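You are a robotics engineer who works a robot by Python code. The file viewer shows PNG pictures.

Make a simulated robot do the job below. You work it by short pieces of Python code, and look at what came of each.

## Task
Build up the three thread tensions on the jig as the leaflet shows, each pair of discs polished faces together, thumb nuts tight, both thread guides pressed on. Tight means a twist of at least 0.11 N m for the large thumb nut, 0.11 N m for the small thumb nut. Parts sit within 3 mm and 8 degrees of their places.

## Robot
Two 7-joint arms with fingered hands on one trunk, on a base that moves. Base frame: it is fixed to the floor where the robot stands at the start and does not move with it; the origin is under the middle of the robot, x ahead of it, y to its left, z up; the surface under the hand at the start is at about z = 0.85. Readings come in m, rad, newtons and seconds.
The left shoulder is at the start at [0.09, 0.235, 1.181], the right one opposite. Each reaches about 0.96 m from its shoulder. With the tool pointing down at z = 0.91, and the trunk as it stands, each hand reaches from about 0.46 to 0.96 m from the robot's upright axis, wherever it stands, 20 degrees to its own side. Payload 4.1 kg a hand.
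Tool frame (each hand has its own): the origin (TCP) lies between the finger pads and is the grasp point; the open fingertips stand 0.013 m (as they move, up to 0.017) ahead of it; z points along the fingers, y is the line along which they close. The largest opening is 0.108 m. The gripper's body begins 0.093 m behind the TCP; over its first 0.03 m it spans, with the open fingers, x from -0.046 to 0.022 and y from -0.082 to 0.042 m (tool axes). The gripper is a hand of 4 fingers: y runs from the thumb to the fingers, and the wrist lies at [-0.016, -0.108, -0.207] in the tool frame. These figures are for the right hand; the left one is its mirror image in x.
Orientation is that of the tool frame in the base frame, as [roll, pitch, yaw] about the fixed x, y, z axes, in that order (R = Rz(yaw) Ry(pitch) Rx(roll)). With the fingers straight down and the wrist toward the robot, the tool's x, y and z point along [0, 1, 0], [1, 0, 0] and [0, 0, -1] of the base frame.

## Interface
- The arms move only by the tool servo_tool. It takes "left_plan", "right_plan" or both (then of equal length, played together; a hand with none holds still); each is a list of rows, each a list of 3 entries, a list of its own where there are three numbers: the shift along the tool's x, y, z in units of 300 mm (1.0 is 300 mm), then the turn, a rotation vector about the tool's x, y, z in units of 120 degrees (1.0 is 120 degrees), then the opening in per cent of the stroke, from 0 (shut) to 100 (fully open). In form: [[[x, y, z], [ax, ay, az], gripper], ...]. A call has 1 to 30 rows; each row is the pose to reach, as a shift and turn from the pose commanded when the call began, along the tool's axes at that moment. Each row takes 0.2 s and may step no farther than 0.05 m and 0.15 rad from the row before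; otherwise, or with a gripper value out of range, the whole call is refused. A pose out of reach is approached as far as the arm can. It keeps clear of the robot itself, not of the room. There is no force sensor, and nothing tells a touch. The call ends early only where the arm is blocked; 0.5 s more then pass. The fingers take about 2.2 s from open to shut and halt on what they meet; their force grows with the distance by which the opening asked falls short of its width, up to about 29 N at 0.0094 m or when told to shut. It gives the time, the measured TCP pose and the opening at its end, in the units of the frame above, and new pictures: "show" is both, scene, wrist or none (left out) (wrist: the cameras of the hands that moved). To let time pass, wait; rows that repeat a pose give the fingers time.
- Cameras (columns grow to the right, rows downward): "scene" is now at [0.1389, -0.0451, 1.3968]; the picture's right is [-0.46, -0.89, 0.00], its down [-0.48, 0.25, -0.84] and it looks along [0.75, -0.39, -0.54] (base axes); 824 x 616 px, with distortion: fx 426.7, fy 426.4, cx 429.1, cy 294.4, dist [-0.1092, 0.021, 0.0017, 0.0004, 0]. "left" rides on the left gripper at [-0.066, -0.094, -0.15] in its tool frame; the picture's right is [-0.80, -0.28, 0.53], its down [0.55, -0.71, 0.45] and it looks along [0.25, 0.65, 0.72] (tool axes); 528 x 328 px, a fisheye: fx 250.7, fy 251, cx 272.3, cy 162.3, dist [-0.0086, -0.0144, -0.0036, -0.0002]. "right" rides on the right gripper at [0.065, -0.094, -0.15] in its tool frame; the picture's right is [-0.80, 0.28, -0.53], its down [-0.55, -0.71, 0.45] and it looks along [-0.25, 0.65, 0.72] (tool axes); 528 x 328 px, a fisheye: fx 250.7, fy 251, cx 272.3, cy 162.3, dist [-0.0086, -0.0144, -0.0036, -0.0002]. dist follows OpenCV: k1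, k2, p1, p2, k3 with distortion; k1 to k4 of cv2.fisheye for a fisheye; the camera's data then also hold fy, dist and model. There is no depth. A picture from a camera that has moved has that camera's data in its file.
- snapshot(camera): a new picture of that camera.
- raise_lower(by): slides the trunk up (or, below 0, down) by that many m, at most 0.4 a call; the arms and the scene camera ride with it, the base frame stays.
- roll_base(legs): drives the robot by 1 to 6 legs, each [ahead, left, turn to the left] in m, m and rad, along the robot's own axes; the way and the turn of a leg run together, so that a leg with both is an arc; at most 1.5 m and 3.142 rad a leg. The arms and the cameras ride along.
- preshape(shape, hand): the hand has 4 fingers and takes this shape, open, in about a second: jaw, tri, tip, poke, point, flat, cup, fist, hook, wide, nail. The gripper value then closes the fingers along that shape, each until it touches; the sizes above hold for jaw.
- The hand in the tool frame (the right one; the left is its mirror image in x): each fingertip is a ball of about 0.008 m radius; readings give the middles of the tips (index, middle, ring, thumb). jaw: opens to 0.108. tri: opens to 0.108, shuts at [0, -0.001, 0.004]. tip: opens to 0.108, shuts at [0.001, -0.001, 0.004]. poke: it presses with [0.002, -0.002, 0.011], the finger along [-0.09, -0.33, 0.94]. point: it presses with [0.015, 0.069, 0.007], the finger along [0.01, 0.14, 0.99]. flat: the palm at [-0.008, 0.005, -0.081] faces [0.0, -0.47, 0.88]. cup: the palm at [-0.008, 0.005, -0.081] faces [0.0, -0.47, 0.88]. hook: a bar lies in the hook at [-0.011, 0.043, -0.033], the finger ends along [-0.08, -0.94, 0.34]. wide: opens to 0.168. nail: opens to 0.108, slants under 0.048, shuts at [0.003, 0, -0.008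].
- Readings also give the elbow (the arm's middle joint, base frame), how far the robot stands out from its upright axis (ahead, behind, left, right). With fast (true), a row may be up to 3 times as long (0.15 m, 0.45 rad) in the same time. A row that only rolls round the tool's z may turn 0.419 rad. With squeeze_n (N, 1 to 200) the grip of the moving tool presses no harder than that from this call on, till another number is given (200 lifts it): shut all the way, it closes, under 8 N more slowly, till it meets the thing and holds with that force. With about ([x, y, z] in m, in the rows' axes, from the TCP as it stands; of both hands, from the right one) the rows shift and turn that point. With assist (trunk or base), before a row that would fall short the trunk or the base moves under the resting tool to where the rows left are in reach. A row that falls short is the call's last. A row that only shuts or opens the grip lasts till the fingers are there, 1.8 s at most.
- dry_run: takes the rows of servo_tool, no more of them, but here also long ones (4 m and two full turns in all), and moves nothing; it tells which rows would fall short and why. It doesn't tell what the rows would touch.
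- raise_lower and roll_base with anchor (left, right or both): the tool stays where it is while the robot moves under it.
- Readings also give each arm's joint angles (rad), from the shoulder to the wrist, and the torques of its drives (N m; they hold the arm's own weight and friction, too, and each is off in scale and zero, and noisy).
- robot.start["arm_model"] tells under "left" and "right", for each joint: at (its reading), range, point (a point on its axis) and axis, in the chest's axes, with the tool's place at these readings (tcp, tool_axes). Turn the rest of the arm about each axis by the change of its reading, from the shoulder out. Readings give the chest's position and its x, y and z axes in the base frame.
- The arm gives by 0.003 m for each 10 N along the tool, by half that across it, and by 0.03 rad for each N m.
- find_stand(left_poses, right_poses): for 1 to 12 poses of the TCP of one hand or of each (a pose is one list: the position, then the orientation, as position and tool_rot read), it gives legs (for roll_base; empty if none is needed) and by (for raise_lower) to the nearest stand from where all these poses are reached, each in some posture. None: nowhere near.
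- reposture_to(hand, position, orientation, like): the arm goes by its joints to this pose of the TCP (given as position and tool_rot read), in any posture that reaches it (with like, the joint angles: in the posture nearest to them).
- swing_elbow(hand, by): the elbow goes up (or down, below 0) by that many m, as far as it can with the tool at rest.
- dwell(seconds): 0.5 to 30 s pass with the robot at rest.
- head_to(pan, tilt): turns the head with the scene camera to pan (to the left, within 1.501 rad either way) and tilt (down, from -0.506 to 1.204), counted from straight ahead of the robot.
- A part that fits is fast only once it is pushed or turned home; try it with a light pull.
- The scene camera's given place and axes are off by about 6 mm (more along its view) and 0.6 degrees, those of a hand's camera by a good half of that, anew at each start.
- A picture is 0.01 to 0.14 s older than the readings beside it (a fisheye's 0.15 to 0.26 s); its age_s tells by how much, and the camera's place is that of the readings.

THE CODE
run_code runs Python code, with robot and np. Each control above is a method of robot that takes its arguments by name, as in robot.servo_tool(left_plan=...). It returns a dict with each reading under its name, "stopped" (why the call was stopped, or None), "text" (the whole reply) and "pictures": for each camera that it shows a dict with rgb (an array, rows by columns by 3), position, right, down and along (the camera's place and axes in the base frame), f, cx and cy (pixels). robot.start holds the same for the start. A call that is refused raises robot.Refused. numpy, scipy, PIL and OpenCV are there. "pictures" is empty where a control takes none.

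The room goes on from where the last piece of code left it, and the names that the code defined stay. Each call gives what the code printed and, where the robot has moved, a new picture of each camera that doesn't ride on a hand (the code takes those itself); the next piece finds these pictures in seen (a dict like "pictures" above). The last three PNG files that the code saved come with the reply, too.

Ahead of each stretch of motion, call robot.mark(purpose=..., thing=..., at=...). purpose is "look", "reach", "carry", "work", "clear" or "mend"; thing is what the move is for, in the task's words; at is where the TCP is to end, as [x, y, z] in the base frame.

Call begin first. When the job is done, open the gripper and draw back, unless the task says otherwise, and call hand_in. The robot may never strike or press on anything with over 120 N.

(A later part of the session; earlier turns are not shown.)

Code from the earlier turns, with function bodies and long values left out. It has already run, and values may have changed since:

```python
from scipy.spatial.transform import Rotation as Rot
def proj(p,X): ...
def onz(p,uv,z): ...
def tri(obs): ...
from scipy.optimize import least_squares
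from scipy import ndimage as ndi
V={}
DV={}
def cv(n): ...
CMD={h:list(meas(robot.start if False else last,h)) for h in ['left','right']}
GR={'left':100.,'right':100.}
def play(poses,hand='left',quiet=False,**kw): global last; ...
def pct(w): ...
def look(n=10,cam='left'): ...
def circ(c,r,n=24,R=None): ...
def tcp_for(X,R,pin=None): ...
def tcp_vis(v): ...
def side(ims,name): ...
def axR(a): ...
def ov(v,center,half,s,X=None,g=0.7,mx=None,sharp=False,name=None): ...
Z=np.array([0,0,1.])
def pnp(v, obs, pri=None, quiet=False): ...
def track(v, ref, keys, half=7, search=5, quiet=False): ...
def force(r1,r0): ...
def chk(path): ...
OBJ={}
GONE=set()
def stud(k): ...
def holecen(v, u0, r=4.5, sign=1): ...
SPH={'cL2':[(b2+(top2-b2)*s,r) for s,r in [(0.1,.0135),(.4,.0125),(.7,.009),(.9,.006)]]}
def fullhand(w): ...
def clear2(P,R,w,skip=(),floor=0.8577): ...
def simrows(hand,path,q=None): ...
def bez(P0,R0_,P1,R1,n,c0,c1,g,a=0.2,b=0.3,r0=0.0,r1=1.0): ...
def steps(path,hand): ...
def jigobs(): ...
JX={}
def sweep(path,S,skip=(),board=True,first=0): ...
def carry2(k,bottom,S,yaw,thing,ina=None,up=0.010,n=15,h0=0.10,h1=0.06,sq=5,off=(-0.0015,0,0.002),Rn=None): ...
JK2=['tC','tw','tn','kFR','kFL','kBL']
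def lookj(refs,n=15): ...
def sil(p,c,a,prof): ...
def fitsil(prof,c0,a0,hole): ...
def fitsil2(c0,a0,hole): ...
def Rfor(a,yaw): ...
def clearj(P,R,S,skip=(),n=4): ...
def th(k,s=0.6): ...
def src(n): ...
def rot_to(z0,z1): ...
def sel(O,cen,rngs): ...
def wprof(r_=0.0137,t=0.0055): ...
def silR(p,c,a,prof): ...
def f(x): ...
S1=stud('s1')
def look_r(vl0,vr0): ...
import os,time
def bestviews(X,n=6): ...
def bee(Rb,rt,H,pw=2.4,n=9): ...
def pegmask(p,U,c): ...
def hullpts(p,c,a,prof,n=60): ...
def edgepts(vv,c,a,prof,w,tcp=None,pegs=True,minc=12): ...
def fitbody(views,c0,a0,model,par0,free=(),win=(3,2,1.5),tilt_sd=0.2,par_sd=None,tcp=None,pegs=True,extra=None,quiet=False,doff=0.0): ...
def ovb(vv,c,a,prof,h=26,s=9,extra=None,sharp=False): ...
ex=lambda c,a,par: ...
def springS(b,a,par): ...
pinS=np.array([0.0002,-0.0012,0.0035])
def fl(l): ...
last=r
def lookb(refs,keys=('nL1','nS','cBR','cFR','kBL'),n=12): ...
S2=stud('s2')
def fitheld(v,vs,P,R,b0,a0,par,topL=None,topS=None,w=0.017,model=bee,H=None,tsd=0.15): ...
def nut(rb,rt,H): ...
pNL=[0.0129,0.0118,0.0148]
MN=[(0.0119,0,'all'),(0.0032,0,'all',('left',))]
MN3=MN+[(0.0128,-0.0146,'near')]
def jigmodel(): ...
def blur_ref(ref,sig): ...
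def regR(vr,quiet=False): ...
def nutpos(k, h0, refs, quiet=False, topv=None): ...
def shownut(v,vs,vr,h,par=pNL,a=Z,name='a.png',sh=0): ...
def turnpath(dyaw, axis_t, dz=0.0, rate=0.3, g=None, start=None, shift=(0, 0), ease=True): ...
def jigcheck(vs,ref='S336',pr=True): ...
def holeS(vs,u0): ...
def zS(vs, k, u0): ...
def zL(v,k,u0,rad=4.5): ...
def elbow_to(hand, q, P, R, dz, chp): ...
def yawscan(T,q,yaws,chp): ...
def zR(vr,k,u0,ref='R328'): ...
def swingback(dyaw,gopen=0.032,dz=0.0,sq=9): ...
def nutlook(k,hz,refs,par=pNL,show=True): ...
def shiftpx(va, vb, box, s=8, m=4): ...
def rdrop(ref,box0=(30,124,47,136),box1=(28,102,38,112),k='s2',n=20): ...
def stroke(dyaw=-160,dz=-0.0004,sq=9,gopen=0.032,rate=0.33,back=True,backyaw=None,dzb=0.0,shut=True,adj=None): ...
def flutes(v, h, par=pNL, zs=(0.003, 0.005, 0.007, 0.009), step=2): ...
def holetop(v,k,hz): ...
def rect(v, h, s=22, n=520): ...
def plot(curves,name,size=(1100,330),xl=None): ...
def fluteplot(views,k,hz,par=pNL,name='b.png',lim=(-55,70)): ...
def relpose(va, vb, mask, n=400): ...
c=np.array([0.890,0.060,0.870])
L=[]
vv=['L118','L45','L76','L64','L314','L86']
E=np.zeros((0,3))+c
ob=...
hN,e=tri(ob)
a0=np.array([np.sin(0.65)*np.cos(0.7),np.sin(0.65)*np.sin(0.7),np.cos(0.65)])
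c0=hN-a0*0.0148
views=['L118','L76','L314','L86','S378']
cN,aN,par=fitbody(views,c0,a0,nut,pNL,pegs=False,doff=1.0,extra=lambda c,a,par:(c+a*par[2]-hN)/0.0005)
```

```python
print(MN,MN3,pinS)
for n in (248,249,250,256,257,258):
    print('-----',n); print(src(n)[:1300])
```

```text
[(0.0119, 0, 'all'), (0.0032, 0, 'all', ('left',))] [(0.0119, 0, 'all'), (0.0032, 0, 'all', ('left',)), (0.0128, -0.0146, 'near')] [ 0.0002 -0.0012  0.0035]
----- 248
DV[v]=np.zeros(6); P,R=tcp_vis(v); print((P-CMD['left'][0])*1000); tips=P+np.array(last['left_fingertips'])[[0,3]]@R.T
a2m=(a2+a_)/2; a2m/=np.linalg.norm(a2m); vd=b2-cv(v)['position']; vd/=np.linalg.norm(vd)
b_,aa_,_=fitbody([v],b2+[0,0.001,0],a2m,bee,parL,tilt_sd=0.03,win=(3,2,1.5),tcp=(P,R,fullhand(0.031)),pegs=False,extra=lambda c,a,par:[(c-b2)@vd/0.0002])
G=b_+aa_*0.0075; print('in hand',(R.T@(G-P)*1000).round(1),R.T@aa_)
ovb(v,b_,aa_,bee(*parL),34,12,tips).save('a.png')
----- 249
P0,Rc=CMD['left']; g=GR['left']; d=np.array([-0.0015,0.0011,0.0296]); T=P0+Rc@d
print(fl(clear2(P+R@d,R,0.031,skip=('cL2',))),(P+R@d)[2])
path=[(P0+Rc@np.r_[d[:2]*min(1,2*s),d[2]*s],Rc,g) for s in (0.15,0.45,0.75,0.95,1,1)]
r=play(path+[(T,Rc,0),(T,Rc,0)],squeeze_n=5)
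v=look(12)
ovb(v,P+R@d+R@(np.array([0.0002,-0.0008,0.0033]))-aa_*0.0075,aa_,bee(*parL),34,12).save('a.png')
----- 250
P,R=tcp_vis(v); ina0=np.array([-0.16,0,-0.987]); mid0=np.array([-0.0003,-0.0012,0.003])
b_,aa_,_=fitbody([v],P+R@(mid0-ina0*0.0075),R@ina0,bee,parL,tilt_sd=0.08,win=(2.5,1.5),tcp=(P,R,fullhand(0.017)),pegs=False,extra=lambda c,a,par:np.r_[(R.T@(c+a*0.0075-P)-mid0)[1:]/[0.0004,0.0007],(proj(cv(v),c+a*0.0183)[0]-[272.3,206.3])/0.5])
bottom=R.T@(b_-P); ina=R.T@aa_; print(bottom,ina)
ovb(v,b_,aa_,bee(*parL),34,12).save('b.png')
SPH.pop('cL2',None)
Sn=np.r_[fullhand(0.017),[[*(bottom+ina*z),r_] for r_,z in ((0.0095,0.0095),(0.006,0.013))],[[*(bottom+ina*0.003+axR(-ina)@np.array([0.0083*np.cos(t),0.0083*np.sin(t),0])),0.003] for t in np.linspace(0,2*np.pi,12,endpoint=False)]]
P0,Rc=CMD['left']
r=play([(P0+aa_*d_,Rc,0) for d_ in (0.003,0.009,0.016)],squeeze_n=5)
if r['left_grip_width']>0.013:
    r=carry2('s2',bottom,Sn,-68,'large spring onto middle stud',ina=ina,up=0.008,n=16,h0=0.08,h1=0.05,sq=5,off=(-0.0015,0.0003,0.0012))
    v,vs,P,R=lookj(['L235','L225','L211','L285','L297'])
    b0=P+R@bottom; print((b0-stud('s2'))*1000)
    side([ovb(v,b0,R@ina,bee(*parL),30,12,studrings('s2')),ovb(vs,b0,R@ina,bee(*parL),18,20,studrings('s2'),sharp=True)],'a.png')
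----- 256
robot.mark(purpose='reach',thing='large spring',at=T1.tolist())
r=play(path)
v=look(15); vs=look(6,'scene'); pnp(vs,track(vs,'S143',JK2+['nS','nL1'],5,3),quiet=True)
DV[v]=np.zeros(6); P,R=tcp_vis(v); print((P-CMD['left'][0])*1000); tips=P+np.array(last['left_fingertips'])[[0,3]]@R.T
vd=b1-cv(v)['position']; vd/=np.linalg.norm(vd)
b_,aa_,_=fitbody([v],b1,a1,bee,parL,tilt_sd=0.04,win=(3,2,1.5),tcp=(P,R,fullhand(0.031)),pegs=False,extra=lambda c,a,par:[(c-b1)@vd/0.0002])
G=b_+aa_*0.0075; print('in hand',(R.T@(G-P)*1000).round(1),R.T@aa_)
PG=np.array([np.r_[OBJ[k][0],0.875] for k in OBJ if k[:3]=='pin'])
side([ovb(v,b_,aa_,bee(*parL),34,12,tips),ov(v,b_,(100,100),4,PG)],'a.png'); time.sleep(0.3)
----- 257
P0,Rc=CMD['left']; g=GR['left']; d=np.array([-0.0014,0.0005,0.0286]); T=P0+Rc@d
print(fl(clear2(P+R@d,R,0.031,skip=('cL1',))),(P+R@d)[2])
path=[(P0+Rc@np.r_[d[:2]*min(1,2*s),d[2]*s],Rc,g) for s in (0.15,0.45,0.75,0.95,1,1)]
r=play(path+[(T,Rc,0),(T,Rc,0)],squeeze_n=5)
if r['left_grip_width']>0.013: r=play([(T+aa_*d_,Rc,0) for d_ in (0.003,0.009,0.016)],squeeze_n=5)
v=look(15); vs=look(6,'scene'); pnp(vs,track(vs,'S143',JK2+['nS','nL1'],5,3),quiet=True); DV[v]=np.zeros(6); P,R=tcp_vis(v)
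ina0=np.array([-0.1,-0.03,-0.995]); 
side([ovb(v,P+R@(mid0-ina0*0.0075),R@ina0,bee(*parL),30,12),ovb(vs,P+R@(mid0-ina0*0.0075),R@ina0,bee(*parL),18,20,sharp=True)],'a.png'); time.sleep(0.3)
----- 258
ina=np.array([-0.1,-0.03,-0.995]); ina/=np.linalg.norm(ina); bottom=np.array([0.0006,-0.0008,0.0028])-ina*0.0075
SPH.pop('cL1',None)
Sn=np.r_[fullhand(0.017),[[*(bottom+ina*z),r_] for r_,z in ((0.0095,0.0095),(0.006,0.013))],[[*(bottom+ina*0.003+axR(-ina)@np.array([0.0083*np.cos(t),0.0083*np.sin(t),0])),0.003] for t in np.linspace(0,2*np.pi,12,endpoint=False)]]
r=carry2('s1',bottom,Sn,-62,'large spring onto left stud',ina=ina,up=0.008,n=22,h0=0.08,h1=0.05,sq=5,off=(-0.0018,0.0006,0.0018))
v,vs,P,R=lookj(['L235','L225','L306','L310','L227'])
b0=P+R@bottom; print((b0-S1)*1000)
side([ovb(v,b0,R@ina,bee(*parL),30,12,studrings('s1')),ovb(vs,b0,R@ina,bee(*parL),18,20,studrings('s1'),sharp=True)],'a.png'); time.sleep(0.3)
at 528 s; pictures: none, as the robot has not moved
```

```python
def topfit(views,h0,a0,r=0.0118,rb=0.0032,win=(2.5,1.5,1.0),tilt_sd=0.3):
    # top face (rim and bore) with a free pixel offset for each picture
    x=np.r_[h0,a0[:2]/a0[2],np.zeros(2*len(views)),r]
    for w in win:
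        a=np.r_[x[3:5],1]; a/=np.linalg.norm(a); R_=axR(a); data=[]
        for i,vv in enumerate(views):
            p=cv(vv); I=ndi.spline_filter(p['rgb'][...,2].astype(float),3)
            for ri,(rr,sg,nn) in enumerate(((x[-1],-1,48),(rb,1,20))):
                U=proj(p,circ(x[:3],rr,nn,R_))+x[5+2*i:7+2*i]; cen=U.mean(0); T=np.roll(U,-1,0)-np.roll(U,1,0); N=np.c_[T[:,1],-T[:,0]]; N/=np.linalg.norm(N,axis=1)[:,None]; N*=np.sign(((U-cen)*N).sum(1))[:,None]
                s=np.arange(-w-.2,w+.21,0.1)
                for j in range(nn):
                    q=U[j]+s[:,None]*N[j]
                    if q[:,1].max()>p['rgb'].shape[0]-2: continue
                    pr=ndi.map_coordinates(I,[q[:,1],q[:,0]],order=3,prefilter=False); g=sg*(pr[4:]-pr[:-4]); k=g.argmax()
                    if 0<k<len(g)-1 and g[k]>4: data.append((i,ri,j,nn,q[k+2],N[j],min(1,g[k]/10)))
        def f(x):
            a=np.r_[x[3:5],1]; a/=np.linalg.norm(a); R_=axR(a); C={(i,ri):proj(cv(vv),circ(x[:3],rr,nn,R_))+x[5+2*i:7+2*i] for i,vv in enumerate(views) for ri,(rr,nn) in enumerate(((x[-1],48),(rb,20)))}
            return np.r_[[(C[i,ri][j]-q)@n_*w_/0.3 for i,ri,j,nn,q,n_,w_ in data],x[5:-1]/0.7,(x[3:5]-a0[:2]/a0[2])/tilt_sd,(x[-1]-r)/0.0005]
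        s_=least_squares(f,x,x_scale=[.001]*3+[.05]*2+[1]*(2*len(views))+[.001],loss='soft_l1'); x=s_.x
    a=np.r_[x[3:5],1]; a/=np.linalg.norm(a); print('top',x[:3],'tilt',np.degrees(np.arccos(a[2])).round(1),'az',np.degrees(np.arctan2(a[1],a[0])).round(1),'r',x[-1].round(4),'off',x[5:-1].round(1),'rms',(np.sqrt((s_.fun**2).mean())*0.3).round(2))
    return x[:3],a
hN2,aN=topfit(['L118','L76','L64','L45','L314'],hN,aN)
cN=hN2-aN*0.0148; print(cN,'lowest',cN[2]-0.0129*np.hypot(*aN[:2]))
side([ovb(k_,cN,aN,nut(*pNL),h=24,s=8) for k_ in views[:4]],'a.png'); side([ovb('S378',cN,aN,nut(*pNL),h=14,s=16,sharp=True)],'b.png'); time.sleep(0.3)
```

```text
top [0.8901 0.0625 0.8794] tilt 28.9 az 43.3 r 0.0117 off [ 0.2 -0.5  1.1  0.2  0.3  1.3  0.3 -0.3 -1.3 -0.9] rms 0.22
[0.8849 0.0576 0.8664] lowest 0.8601824019346941
L118 org (365, 256) s 8 width 384
L76 org (220, 266) s 8 width 384
L314 org (240, 249) s 8 width 384
L86 org (147, 263) s 8 width 384
S378 org (208, 284) s 16 width 448
at 528 s; pictures: a.png, b.png
```

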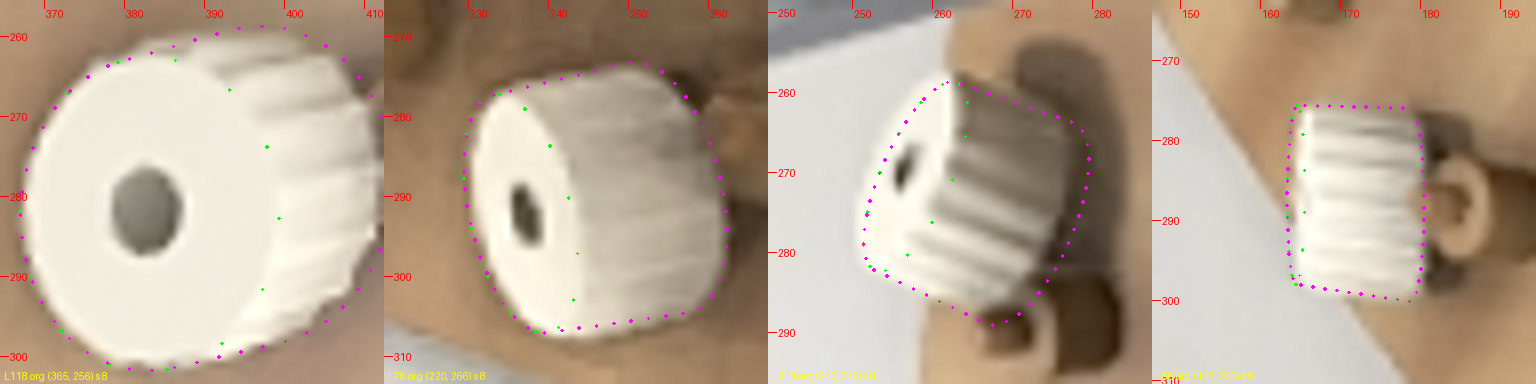

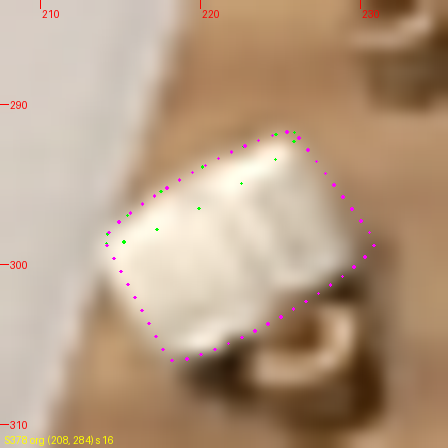

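```python
GN=hN2-aN*0.0078-[0,0,0.0008]
P0,Rc=CMD['left']; g=pct(0.036)
for yaw in (-60,-47,-35):
    Rn=Rfor(aN,yaw); T1=tcp_for(GN,Rn,np.array([-0.0006,-0.0008,0.0038]))
    H=T1+np.array([0.0015,-0.0005,-0.001])-Rn[:,2]*0.030
    path=[(P0+[0,0,dz],Rot.from_euler('z',dy,degrees=True).as_matrix()@Rc,GR['left']) for dz,dy in ((0.005,3),(0.016,10))]
    path+=bez(path[-1][0],path[-1][1],H,Rn,22,np.array([0,0,0.08]),-Rn[:,2]*0.05,g,a=0.08,b=0.25,r0=0.0,r1=0.97); path+=[path[-1]]
    res=simrows('left',path); sw=sweep(path,fullhand(0.034),first=1); print(yaw,T1,np.round(res[1:5],2),res[0].round(2),sw,steps(path,'left'),fl(clear2(T1,Rn,0.036,skip=('nL2',))))
    chk(path)
```

```text
-60 [0.8896 0.0607 0.8749] [0.   0.3  0.33 1.15] [ 1.32  0.77 -1.31  0.46  2.53 -1.5  -1.03] [('n2', 2.5), ('c2', 8.6), ('nL2', 10.8), ('s2', 12.4)] (0.026, 0.122) [('floor', 14.6), ('peg10', 16.3), ('peg20', 16.8)]
25 every row is in reach
-47 [0.8896 0.0609 0.8748] [0.   0.31 0.31 1.18] [ 1.34  0.93 -1.44  0.82  2.55 -1.21 -0.74] [('n2', 2.5), ('c2', 8.6), ('nL2', 10.7), ('s2', 12.4)] (0.026, 0.131) [('peg20', 10.1), ('pin20', 10.3), ('peg10', 15.7)]
25 every row is in reach
-35 [0.8896 0.0611 0.8747] [0.   0.31 0.35 1.19] [ 1.39  1.01 -1.56  1.02  2.51 -1.02 -0.48] [('n2', 2.5), ('c2', 8.6), ('nL2', 10.7), ('s2', 12.4)] (0.026, 0.142) [('pin20', 3.0), ('peg20', 4.0), ('peg10', 13.6)]
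25 every row is in reach
at 528 s; pictures: scene
```

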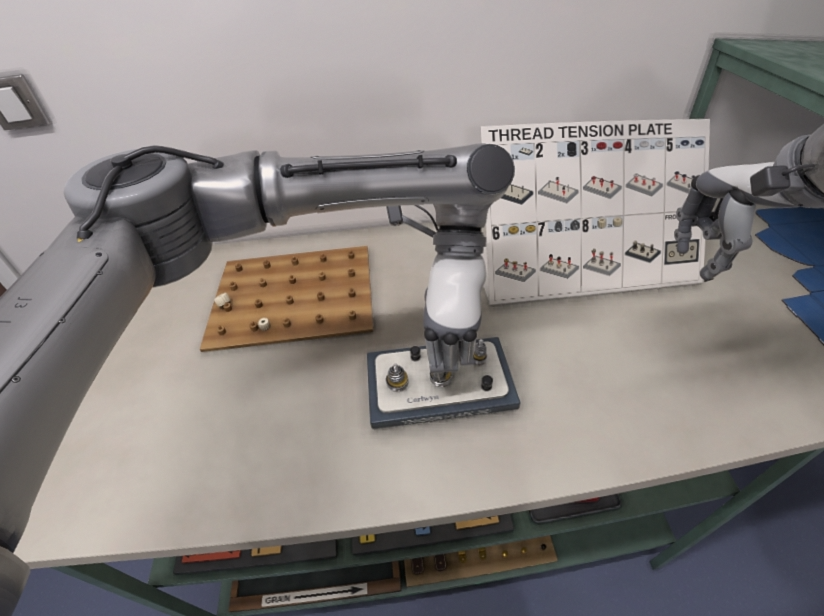

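```python
print('table back edge',onz(cv('S378'),np.array([[160,250],[300,235],[460,217]]),0.85).round(3))
yaw=-49; Rn=Rfor(aN,yaw); pinN=np.array([-0.0006,-0.0008,0.0038]); T1=tcp_for(GN,Rn,pinN)
H=T1+np.array([0.0015,-0.0005,-0.001])-Rn[:,2]*0.030
path=[(P0+[0,0,dz],Rot.from_euler('z',dy,degrees=True).as_matrix()@Rc,GR['left']) for dz,dy in ((0.006,3),(0.019,10))]
path+=bez(path[-1][0],path[-1][1],H,Rn,21,np.array([0,0,0.08]),-Rn[:,2]*0.05,g,a=0.08,b=0.25,r0=0.0,r1=0.97); path+=[path[-1]]
res=simrows('left',path); sw=sweep(path,fullhand(0.034),first=1); print(np.round(res[1:5],2),res[0].round(2),res[5].round(2),res[6].round(2),sw,steps(path,'left'))
S_=fullhand(0.036); xm=max(((p_[0]+S_[:,:3]@p_[1].T)[:,0]+S_[:,3]).max() for p_ in path); print('x max',xm)
assert chk(path) and steps(path,'left')[1]<0.15 and res[4]>0.98 and sw[0][1]>2 and xm<1.0
robot.mark(purpose='reach',thing='second large thumb nut',at=T1.tolist())
r=play(path)
v=look(15); vs=look(6,'scene'); pnp(vs,track(vs,'S143',JK2+['nS'],5,3),quiet=True)
DV[v]=np.zeros(6); P,R=tcp_vis(v); print((P-CMD['left'][0])*1000); tips=P+np.array(last['left_fingertips'])[[0,3]]@R.T
PG=np.array([np.r_[OBJ[k][0],0.875] for k in OBJ if k[:3]=='pin'])
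side([ovb(v,cN,aN,nut(*pNL),34,12,tips),ov(v,cN,(100,100),4,PG)],'a.png'); time.sleep(0.3)
```

```text
table back edge [[ 1.091  0.261  0.85 ]
 [ 1.099 -0.052  0.85 ]
 [ 1.121 -0.41   0.85 ]]
[0.   0.3  0.3  1.17] [ 1.33  0.91 -1.43  0.78  2.56 -1.25 -0.78] [0.59 0.19 1.17] [0.91 0.23 1.07] [('n2', 2.5), ('c2', 9.8), ('nL2', 10.8), ('s2', 12.6)] (0.027, 0.135)
x max 0.9829948247531419
24 every row is in reach
t=533.6 P=[0.9002 0.0692 0.9008] yaw=-48.9 dP(mm)=[-1.5 -1.1  0.7] dR(mrad)=[-4.  2. -3.] w=0.0364 stopped=None
  tips [[0.0004, 0.0256, 0.0038], [0.01, -0.0038, -0.0509], [0.0274, -0.0081, -0.0601], [0.0023, -0.0274, 0.0028]] 
  q [1.25, 0.939, -1.248, 0.866, 2.407, -1.248, -0.716] elbow [0.5796, 0.2074, 1.1615] tau [16.89, 9.19, 7.47, -0.75, 0.26, 0.12, 0.16]
view L379
view S380
[-1.6221 -0.4401  1.1594]
L379 org (263, 185) s 12 width 816
L379 org (201, 122) s 4 width 800
at 534 s; pictures: scene, a.png
```

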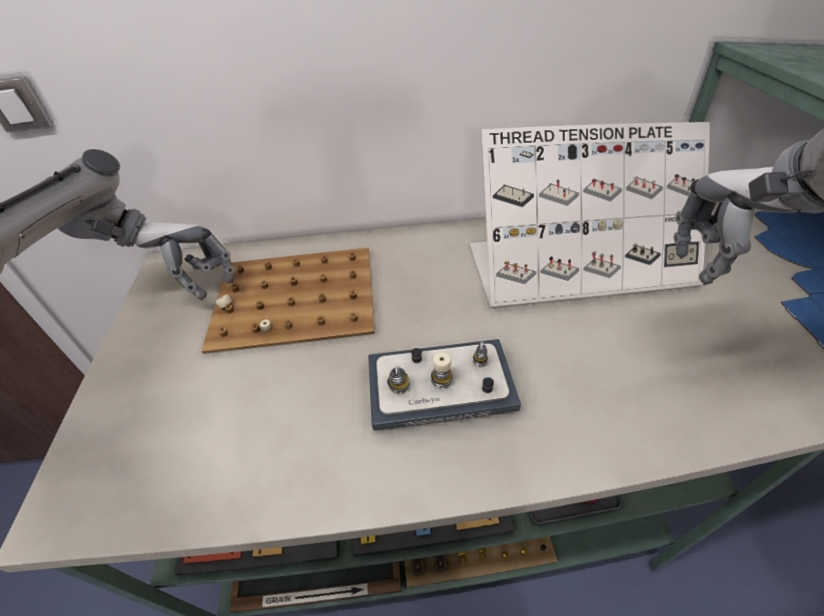

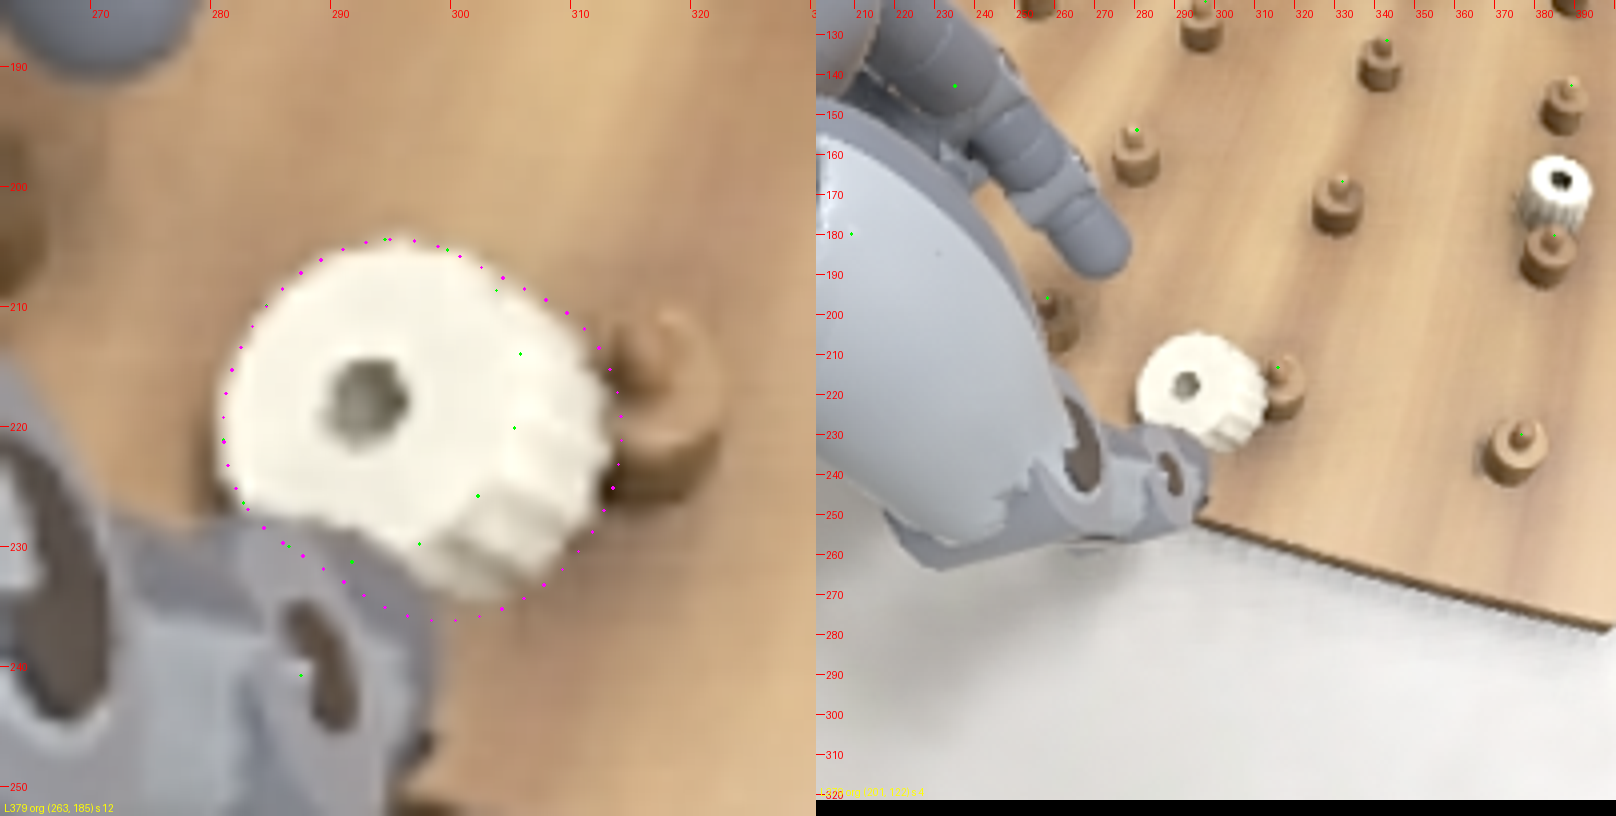

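```python
u_,_=holecen(v,(293,218),4.5,-1); p=cv(v); print(u_,proj(p,hN2))
def rayof(p,u): 
    X=onz(p,np.array([u]),0.85)[0]-p['position']; return X/np.linalg.norm(X)
d_=rayof(p,u_); hv=p['position']+d_*((hN2-[0,0,0.0005]-p['position'])@d_); inh=R.T@(hv-P); print('top in hand',(inh*1000).round(1),'axis',(R.T@aN).round(3))
for k_ in ('L329','L335','L341','L365'):
    Pk,Rk=tcp_vis(k_); uk,_=holecen(k_,(275,205),4.5,-1); dk=Rk.T@rayof(cv(k_),uk); ck=Rk.T@(cv(k_)['position']-Pk); print(k_,uk.round(1),((ck+dk*(-0.004-ck[2])/dk[2])*1000).round(1))
goal=np.array([-0.0008,-0.0007,-0.0040]); d=inh-goal; print(d)
P0,Rc=CMD['left']; g=GR['left']; T=P0+Rc@d
print(fl(clear2(P+R@d,R,0.036,skip=('nL2',))),(P+R@d)[2])
```

```text
[293.1837 217.9724] [[293.2491 217.7127]]
top in hand [ 0.  -1.4 25.5] axis [-0.002  0.002 -1.   ]
L329 [277.  205.4] [-2.2 -1.  -4. ]
L335 [276.7 205.5] [-2.  -0.9 -4. ]
L341 [275.3 206.2] [-0.7 -0.8 -4. ]
L365 [273.6 204.9] [ 0.2  1.1 -4. ]
[ 0.0008 -0.0007  0.0295]
[('peg20', 11.2), ('pin20', 11.4), ('peg10', 16.3)] 0.8750198706362272
at 534 s; pictures: none, as the robot has not moved
```

```python
path=[(P0+Rc@np.r_[d[:2]*min(1,2*s),d[2]*s],Rc,g) for s in (0.15,0.45,0.75,0.95,1,1)]
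r=play(path+[(T,Rc,0),(T,Rc,0)],squeeze_n=7)
if r['left_grip_width']>0.017:
    robot.mark(purpose='carry',thing='second large thumb nut to the left stud',at=(S1+[0,0,0.017]).tolist())
    r=play([(T+aN*d_,Rc,0) for d_ in (0.003,0.009,0.016)],squeeze_n=7)
v=look(15); vs=look(6,'scene'); pnp(vs,track(vs,'S143',JK2+['nS'],5,3),quiet=True); DV[v]=np.zeros(6); P,R=tcp_vis(v)
h0=P+R@goal; a0=-R[:,2]
side([ovb(v,h0-a0*0.0148,a0,nut(*pNL),30,12),ovb(vs,h0-a0*0.0148,a0,nut(*pNL),18,20,sharp=True)],'a.png'); time.sleep(0.3)
```

```text
t=536.8 P=[0.8895 0.0619 0.8737] yaw=-48.9 dP(mm)=[-1.9  0.3 -0.1] dR(mrad)=[-4.  2. -4.] w=0.0177 stopped=None
  tips [[0.0, 0.0116, 0.0036], [0.0092, -0.0028, -0.0564], [0.0273, -0.0077, -0.0656], [0.001, -0.0231, 0.0033]] 
  q [1.227, 0.953, -1.297, 0.93, 2.44, -1.176, -0.726] elbow [0.5731, 0.215, 1.1556] tau [17.34, 8.84, 7.67, -1.34, 0.24, -0.05, 0.05]
t=537.9 P=[0.8959 0.0676 0.8876] yaw=-48.8 dP(mm)=[-1.1  0.7 -0.2] dR(mrad)=[-3.  1. -1.] w=0.018 stopped=None
  tips [[0.0, 0.0116, 0.0036], [0.0088, -0.0018, -0.0642], [0.028, -0.0043, -0.0707], [0.001, -0.0231, 0.0033]] 
  q [1.244, 0.946, -1.281, 0.892, 2.433, -1.215, -0.724] elbow [0.578, 0.2057, 1.1549] tau [17.63, 7.85, 7.17, -1.16, 0.28, 0.07, 0.11]
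view L381
view S382
L381 org (250, 179) s 12 width 720
S382 org (200, 274) s 20 width 720
at 538 s; pictures: scene, a.png
```

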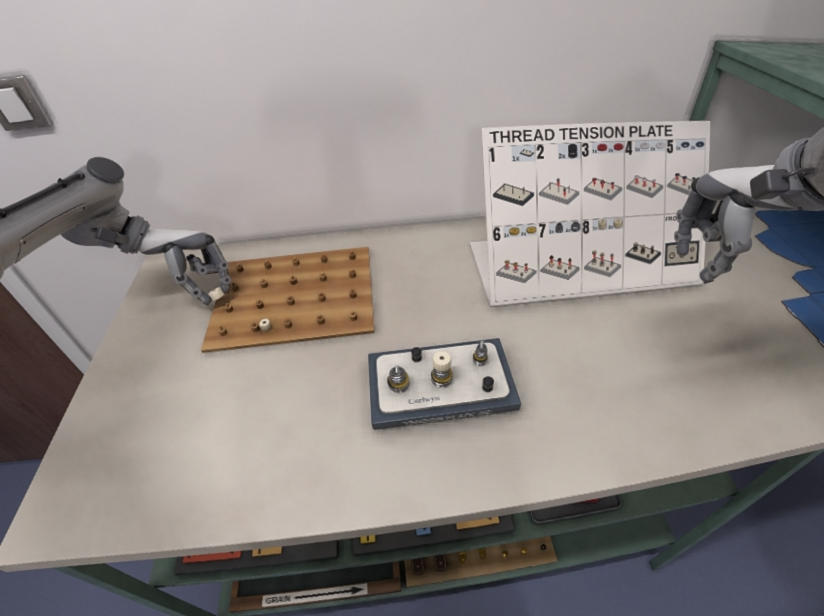

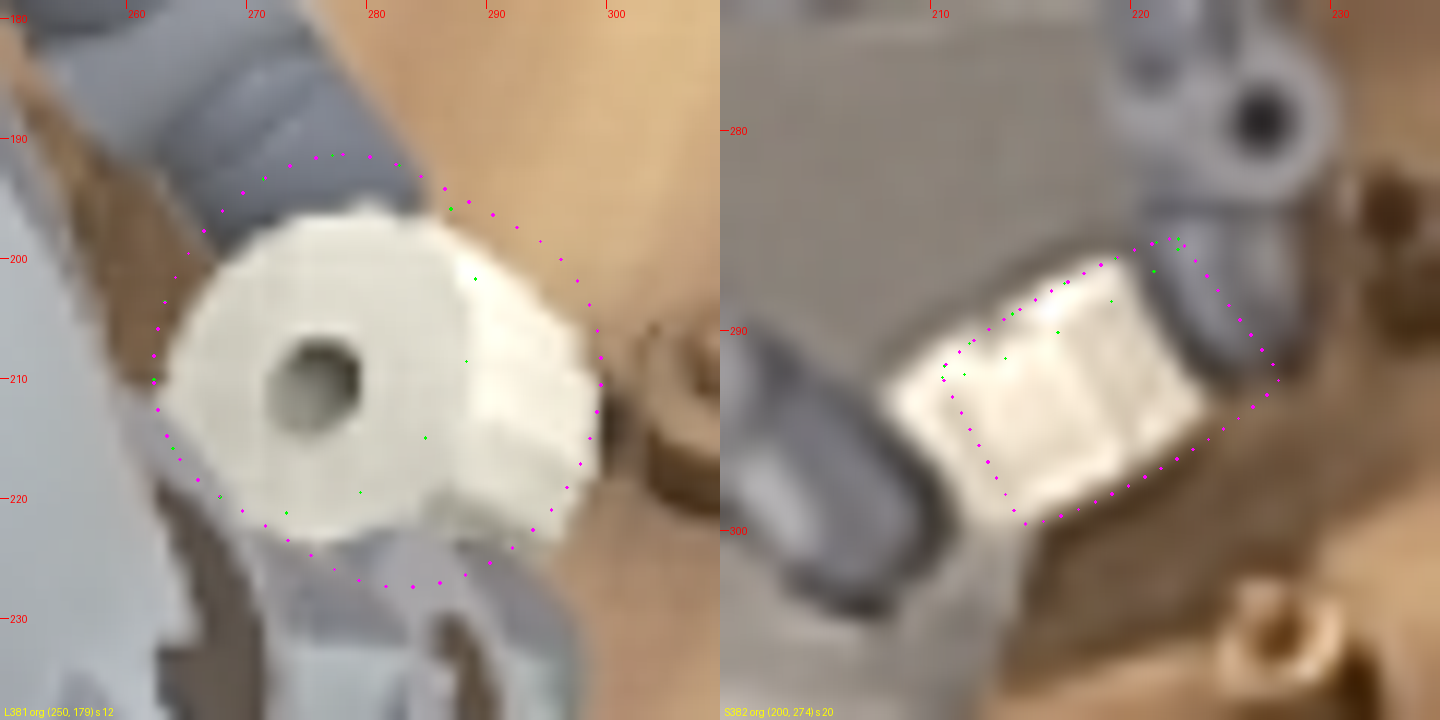

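```python
GONE.add('nL2'); OBJ.pop('nL2',None)
u_,_=holecen(v,(275.6,210.6),4.5,-1); p=cv(v); dk=R.T@rayof(p,u_); ck=R.T@(p['position']-P)
for z_ in (-0.006,-0.005,-0.004,-0.003): print(z_,((ck+dk*(z_-ck[2])/dk[2])*1000).round(1))
ht=ck+dk*(-0.0045-ck[2])/dk[2]; h0=P+R@ht
def ex(c,a,par): return np.r_[(proj(p,c+a*par[2])[0]-u_)/0.3,((R.T@(c+a*0.0075-P))[1]+0.0057)/0.001]
c_,a_,_=fitbody([v,vs],h0-a0*0.0148,a0,nut,pNL,tilt_sd=0.1,win=(2,1.2,1),tcp=(P,R,fullhand(0.02)),pegs=False,extra=ex,doff=0.3)
print('bottom',(R.T@(c_-P)*1000).round(1),'top',(R.T@(c_+a_*0.0148-P)*1000).round(1),'axis',(R.T@a_).round(3))
side([ovb(v,c_,a_,nut(*pNL),30,12),ovb(vs,c_,a_,nut(*pNL),18,20,sharp=True)],'a.png'); time.sleep(0.3)
```

```text
-0.006 [-1.1 -5.7 -6. ]
-0.005 [-0.7 -5.  -5. ]
-0.004 [-0.3 -4.4 -4. ]
-0.003 [ 0.1 -3.8 -3. ]
base [0.89   0.0678 0.8773] axis [0.338 0.24  0.91 ] tilt 24.5 par [0.0129 0.0118 0.0148] rms 0.41 n [28, 13] off [0.1 0.5 0.1 0.3]
bottom [ 0.9 -5.  10.8] top [-0.2 -4.  -3.9] axis [-0.08   0.065 -0.995]
L381 org (250, 183) s 12 width 720
S382 org (198, 275) s 20 width 720
at 538 s; pictures: a.png
```

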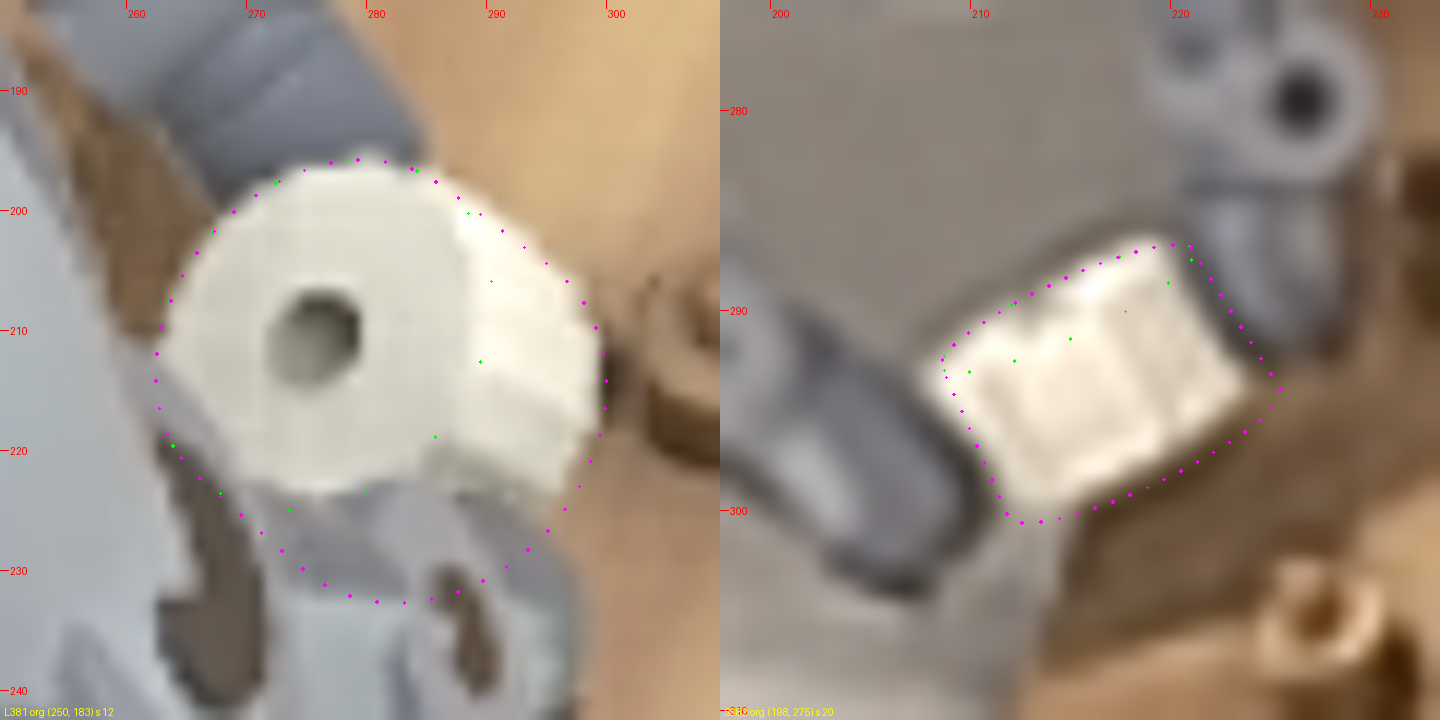

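```python
ina=np.array([-0.04,0.04,-1.0]); ina/=np.linalg.norm(ina); top_t=np.array([-0.0003,-0.0044,-0.0041]); bottom=top_t-ina*0.0148
Sn=np.r_[fullhand(0.02),[[*(bottom+ina*0.003+axR(-ina)@np.array([0.0099*np.cos(t),0.0099*np.sin(t),0])),0.003] for t in np.linspace(0,2*np.pi,12,endpoint=False)],[[*(bottom+ina*0.003),0.003]]]
r=carry2('s1',bottom,Sn,-55,'second large thumb nut onto the left stud',ina=ina,up=0.006,n=16,h0=0.08,h1=0.05,sq=7,off=(-0.0018,0.0006,0.0018))
v,vs,vr,P,R,ob,dR_=nutpos('s1',S1+[0,0,0.0208],['L326','L329','L306','L316','L235','L225'])
h=P+R@top_t; print('by hand',((h-S1)*1000).round(1),[o[1].round(1) for o in ob],dR_)
ht_,e=tri(ob); print('tri',((ht_-S1)*1000).round(1),np.round(e,1)); shownut(v,vs,vr,h)
```

```text
[('s1', 4.0), ('c1', 12.2), ('pin10', 18.9), ('pin20', 19.0)] (0.039, 0.052) [0.   0.17 0.17 1.16]
17 every row is in reach
t=542.6 P=[ 0.6722 -0.2513  0.9392] yaw=-54.9 dP(mm)=[-1.8 -0.4  1.3] dR(mrad)=[-2. -4.  1.] w=0.019 stopped=None
  tips [[0.0, 0.0116, 0.0036], [0.0088, -0.0018, -0.0642], [0.028, -0.0043, -0.0707], [0.001, -0.0231, 0.0033]] 
  q [1.504, 0.949, -1.696, 2.361, 0.705, -0.761, 1.176] elbow [0.5898, 0.1888, 1.23] tau [13.31, 3.01, 9.23, -0.15, -0.88, 0.43, 0.18]
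view L383
L383 dv [-1.2  0.4  0.8  0.5  0.2 -1.9] res {'tC': [0.1, -0.3], 'tw': [-0.0, -0.2], 'tn': [0.1, -0.1], 'kFR': [-0.0, -0.2], 'kFL': [-1.0, 2.3], 'p2t': [0.5, 1.6]}
view S384
tcp [ 0.6717 -0.2501  0.9406] [-2.4  0.8  2.7]
view R385
by hand [-0.6  0.2 21.7] [array([275.1, 211.1]), array([394.6, 355.2]), array([10. , 81.1])] [0.1527 0.0855]
tri [-4.9  1.8 29.3] [[ 0.1 -1.9]
 [-1.4 -0.2]
 [ 0.   0.6]]
L383 org (253, 186) s 11 width 616
S384 org (377, 341) s 15 width 540
R385 org (0, 70) s 14 width 448
at 543 s; pictures: scene, a.png
```

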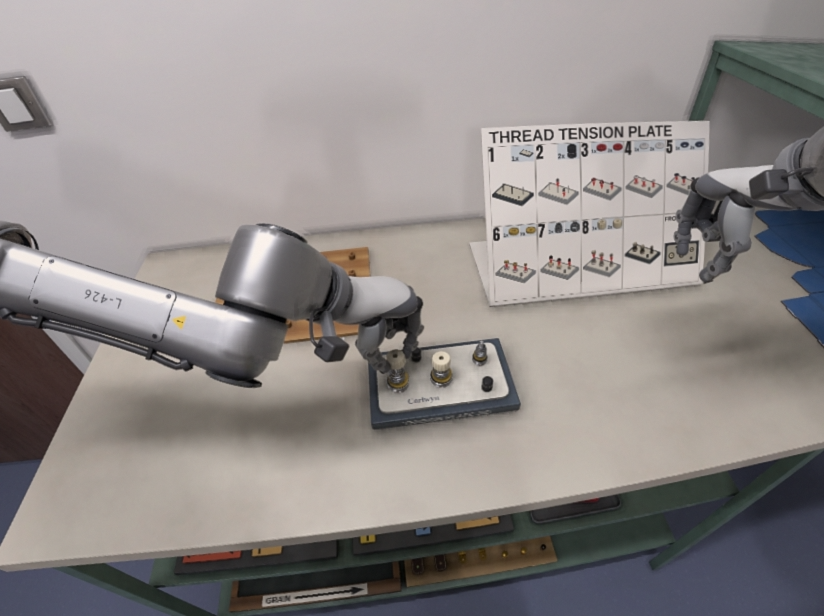

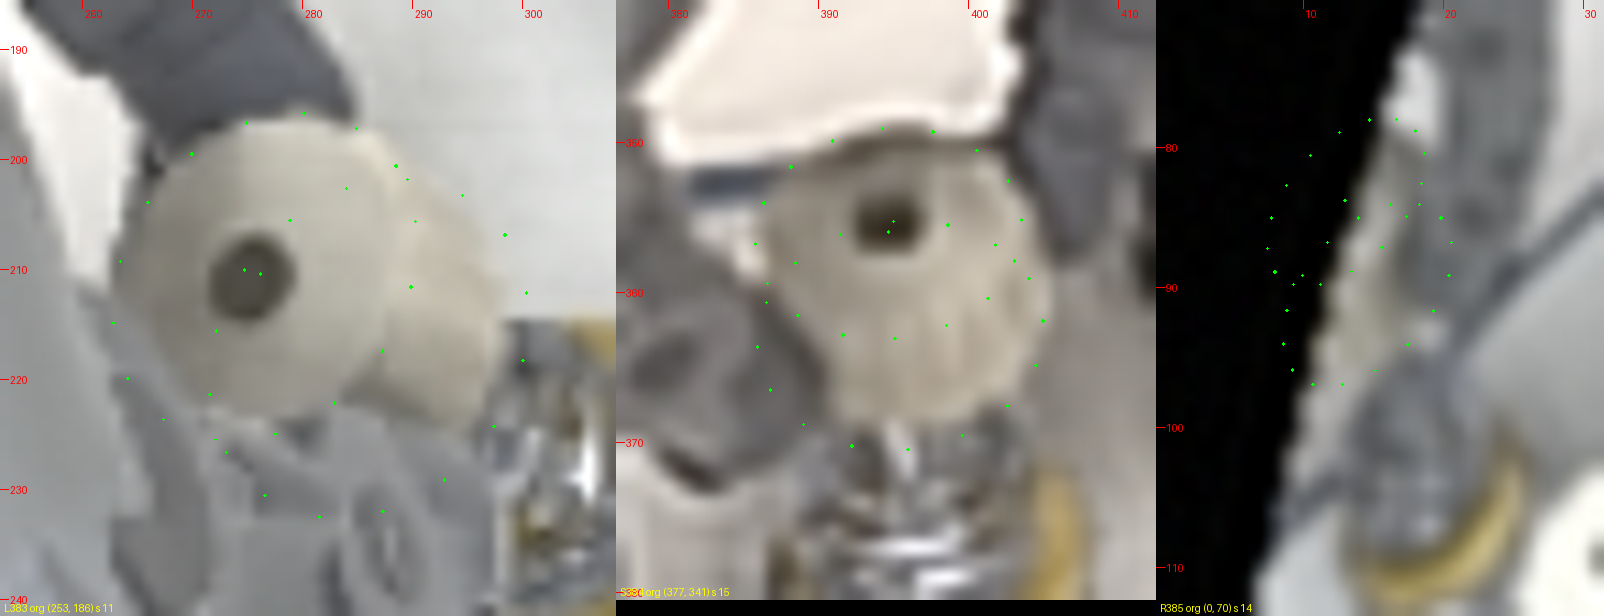

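```python
h2=S2+[0,0,0.0053]
u2=holeS(vs,proj(cv(vs),h2)[0]); print('s2 nut in scene',u2,proj(cv(vs),h2)); dS_=u2-proj(cv(vs),h2)[0]
ul2,_=holecen(v,proj(cv(v),h2)[0],3.5,-1); print('s2 nut in L',ul2,proj(cv(v),h2))
hh,e=tri([ob[0],(ob[1][0],ob[1][1]-dS_)]); print('tri',((hh-S1)*1000).round(1),np.round(e,2),'in hand',(R.T@(hh-P)*1000).round(1))
d0=rayof(*ob[0]); d1=rayof(*ob[1]); print('ray angle',np.degrees(np.arccos(d0@d1)),d0,d1)
for z_ in (0.020,0.021,0.022,0.023):
    a_=onz(ob[0][0],np.array([ob[0][1]]),S1[2]+z_)[0]; b_=onz(ob[1][0],np.array([ob[1][1]-dS_]),S1[2]+z_)[0]; print(z_,((a_-S1)*1000).round(1),((b_-S1)*1000).round(1),(R.T@(a_-P)*1000).round(1))
hL=onz(ob[0][0],np.array([ob[0][1]]),S1[2]+0.0215)[0]; hS=onz(ob[1][0],np.array([ob[1][1]]),S1[2]+0.0215)[0]; hS2=onz(cv(vs),np.array([u2]),h2[2])[0]
h3=holetop('L362','s2',0.0057)
side([ovb(vs,hS-[0,0,0.0148],Z,nut(*pNL),15,22,sharp=True),ovb(vs,hS2-[0,0,0.0148],Z,nut(*pNL),15,22,sharp=True)],'a.png')
side([ovb(v,hL-[0,0,0.0148],Z,nut(*pNL),26,11),ovb('L362',h3-[0,0,0.0148],Z,nut(*pNL),26,11),ovb('L335',holetop('L335','s2',0.0098)-[0,0,0.0148],Z,nut(*pNL),26,11)],'b.png'); time.sleep(0.3)
```

```text
s2 nut in scene [440.6798 357.4248] [[440.7053 357.7809]]
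s2 nut in L [300.3559 151.1761] [[300.5774 150.926 ]]
tri [ 1.2  0.3 20.2] [[ 0.01  0.  ]
 [ 0.   -0.  ]] in hand [ 1.3 -3.6 -2.7]
ray angle 16.272462370201403 [ 0.56   -0.2488 -0.7902] [ 0.6221  0.0272 -0.7824]
0.02 [ 1.4  0.2 20. ] [ 1.4  0.3 20. ] [ 1.4 -3.4 -2.4]
0.021 [ 0.7  0.5 21. ] [ 0.6  0.3 21. ] [ 1.  -4.  -3.4]
0.022 [-0.   0.9 22. ] [-0.2  0.2 22. ] [ 0.5 -4.6 -4.4]
0.023 [-0.7  1.2 23. ] [-1.   0.2 23. ] [ 0.1 -5.3 -5.5]
S384 org (379, 343) s 22 width 660
S384 org (425, 345) s 22 width 660
L383 org (254, 188) s 11 width 572
L362 org (252, 182) s 11 width 572
L335 org (255, 182) s 11 width 572
at 543 s; pictures: a.png, b.png
```

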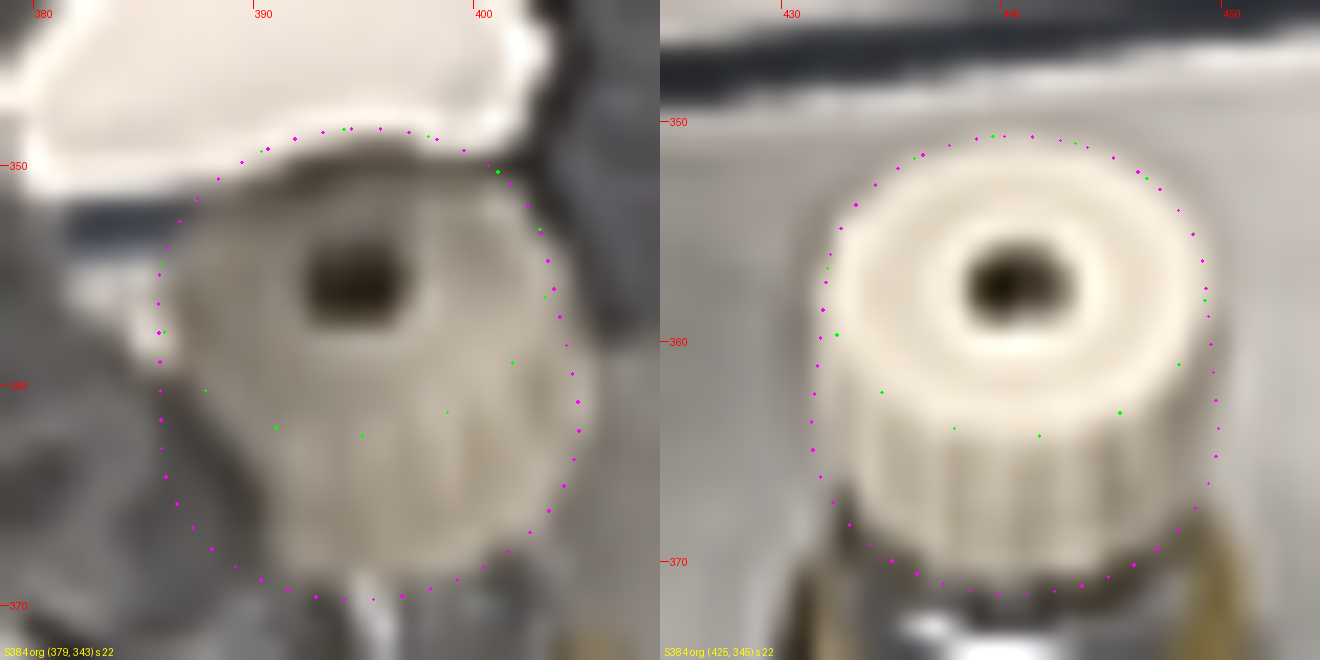

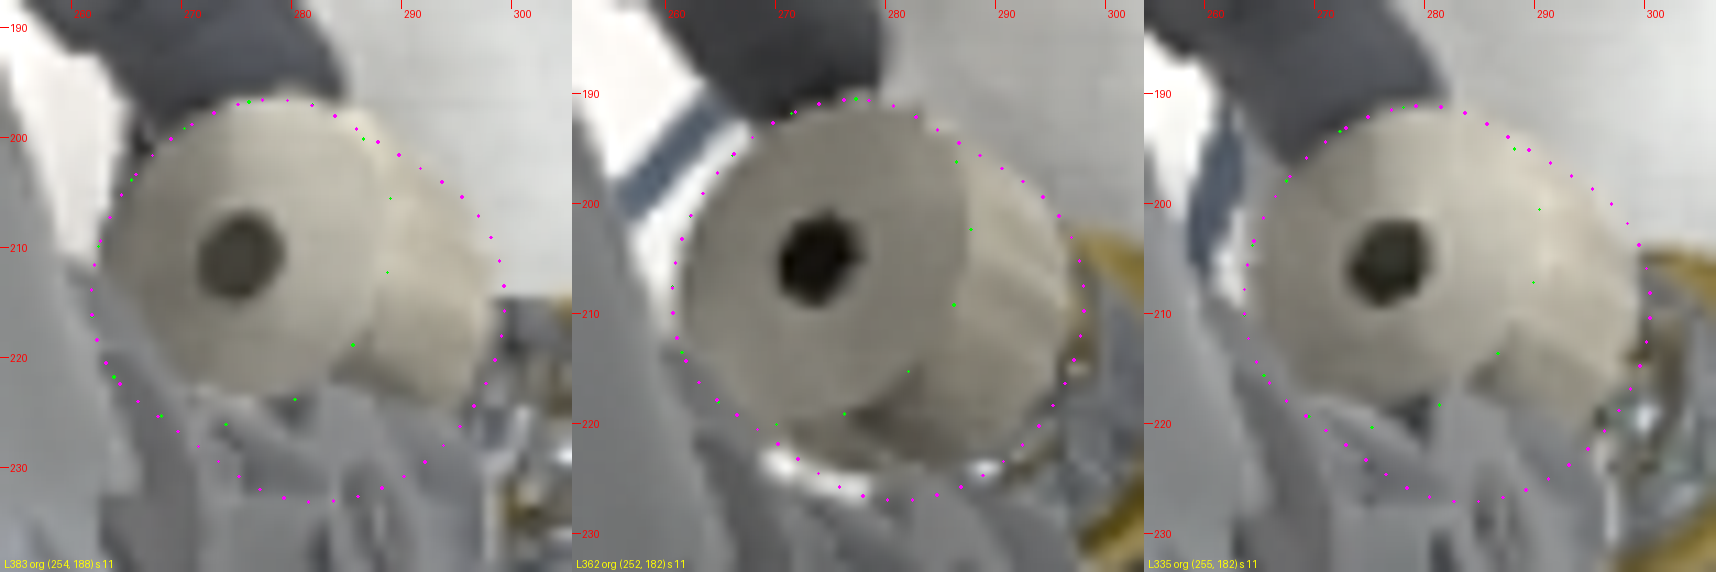

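```python
P0,Rc=CMD['left']; T=P0+np.array([-0.0003,-0.00035,0]); r0=last
r=play([(T-[0,0,dz],Rc,0) for dz in (0.0015,0.005,0.008,0.0105,0.0115,0.0115)],squeeze_n=7); print(force(r,r0))
def nut2(k,hz,refs,par=pNL,rad=4.5,show=True,u0=None,scene=True):
    v,vs,P,R=lookj(refs); h0=stud(k)+[0,0,hz]
    def dark(vv,u0,rad,s_=4):
        I=ndi.gaussian_filter(V[vv]['rgb'].mean(2).astype(float),rad*0.45); x0,y0=np.round(u0).astype(int); W=I[y0-s_:y0+s_+1,x0-s_:x0+s_+1]; j,i=np.unravel_index(W.argmin(),W.shape)
        return holecen(vv,(x0-s_+i,y0-s_+j),rad,-1)[0]
    ul=dark(v,proj(cv(v),h0)[0] if u0 is None else u0,rad); zl=zL(v,k,ul,rad); h=stud(k)+[0,0,zl[0]/1000]; out=['zL',float(zl[0]),zl[1],zl[2],'in hand',(R.T@(h-P)*1000).round(1)]
    if scene:
        try: us=dark(vs,proj(cv(vs),h)[0],2.6,2); out+=['zS',zS(vs,k,us)]
        except Exception as e_: pass
    print(*out)
    if show: side([ovb(v,h-[0,0,par[2]],Z,nut(*par),28,11),ovb(vs,h-[0,0,par[2]],Z,nut(*par),20,15,sharp=True)],'a.png'); time.sleep(0.3)
    return v,vs,P,R,h
v,vs,P,R,h=nut2('s1',0.010,[v],u0=(275,211))
```

```text
t=544.3 P=[ 0.6726 -0.2519  0.9267] yaw=-54.9 dP(mm)=[-1.1 -0.7  0.3] dR(mrad)=[-2. -4.  1.] w=0.018 stopped=None
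  tips [[0.0, 0.0116, 0.0036], [0.0088, -0.0018, -0.0642], [0.028, -0.0043, -0.0707], [0.001, -0.0231, 0.0033]] 
  q [1.494, 0.941, -1.719, 2.353, 0.665, -0.752, 1.194] elbow [0.5903, 0.1857, 1.225] tau [14.01, 2.62, 10.05, 1.07, -0.87, 0.96, 0.19]
[-2.4  0.1  2.5]
view L386
L386 dv [-0.6  1.6  1.1 -0.1  0.  -0.1] res {'tC': [-0.0, -0.0], 'tw': [0.0, 0.1], 'tn': [-0.0, 0.0], 'kFR': [-0.1, -0.2], 'kFL': [0.0, 0.0], 'p2t': [0.2, 0.0]}
view S387
tcp [ 0.6711 -0.2498  0.9288] [-2.6  1.4  2.4]
zL 9.25 [274.96 210.91] 1.08 in hand [ 0.4 -3.4 -3.4] zS (np.float64(10.2), array([395.21, 360.72]), -0.27)
L386 org (252, 185) s 11 width 616
S387 org (375, 344) s 15 width 600
at 544 s; pictures: scene, a.png
```

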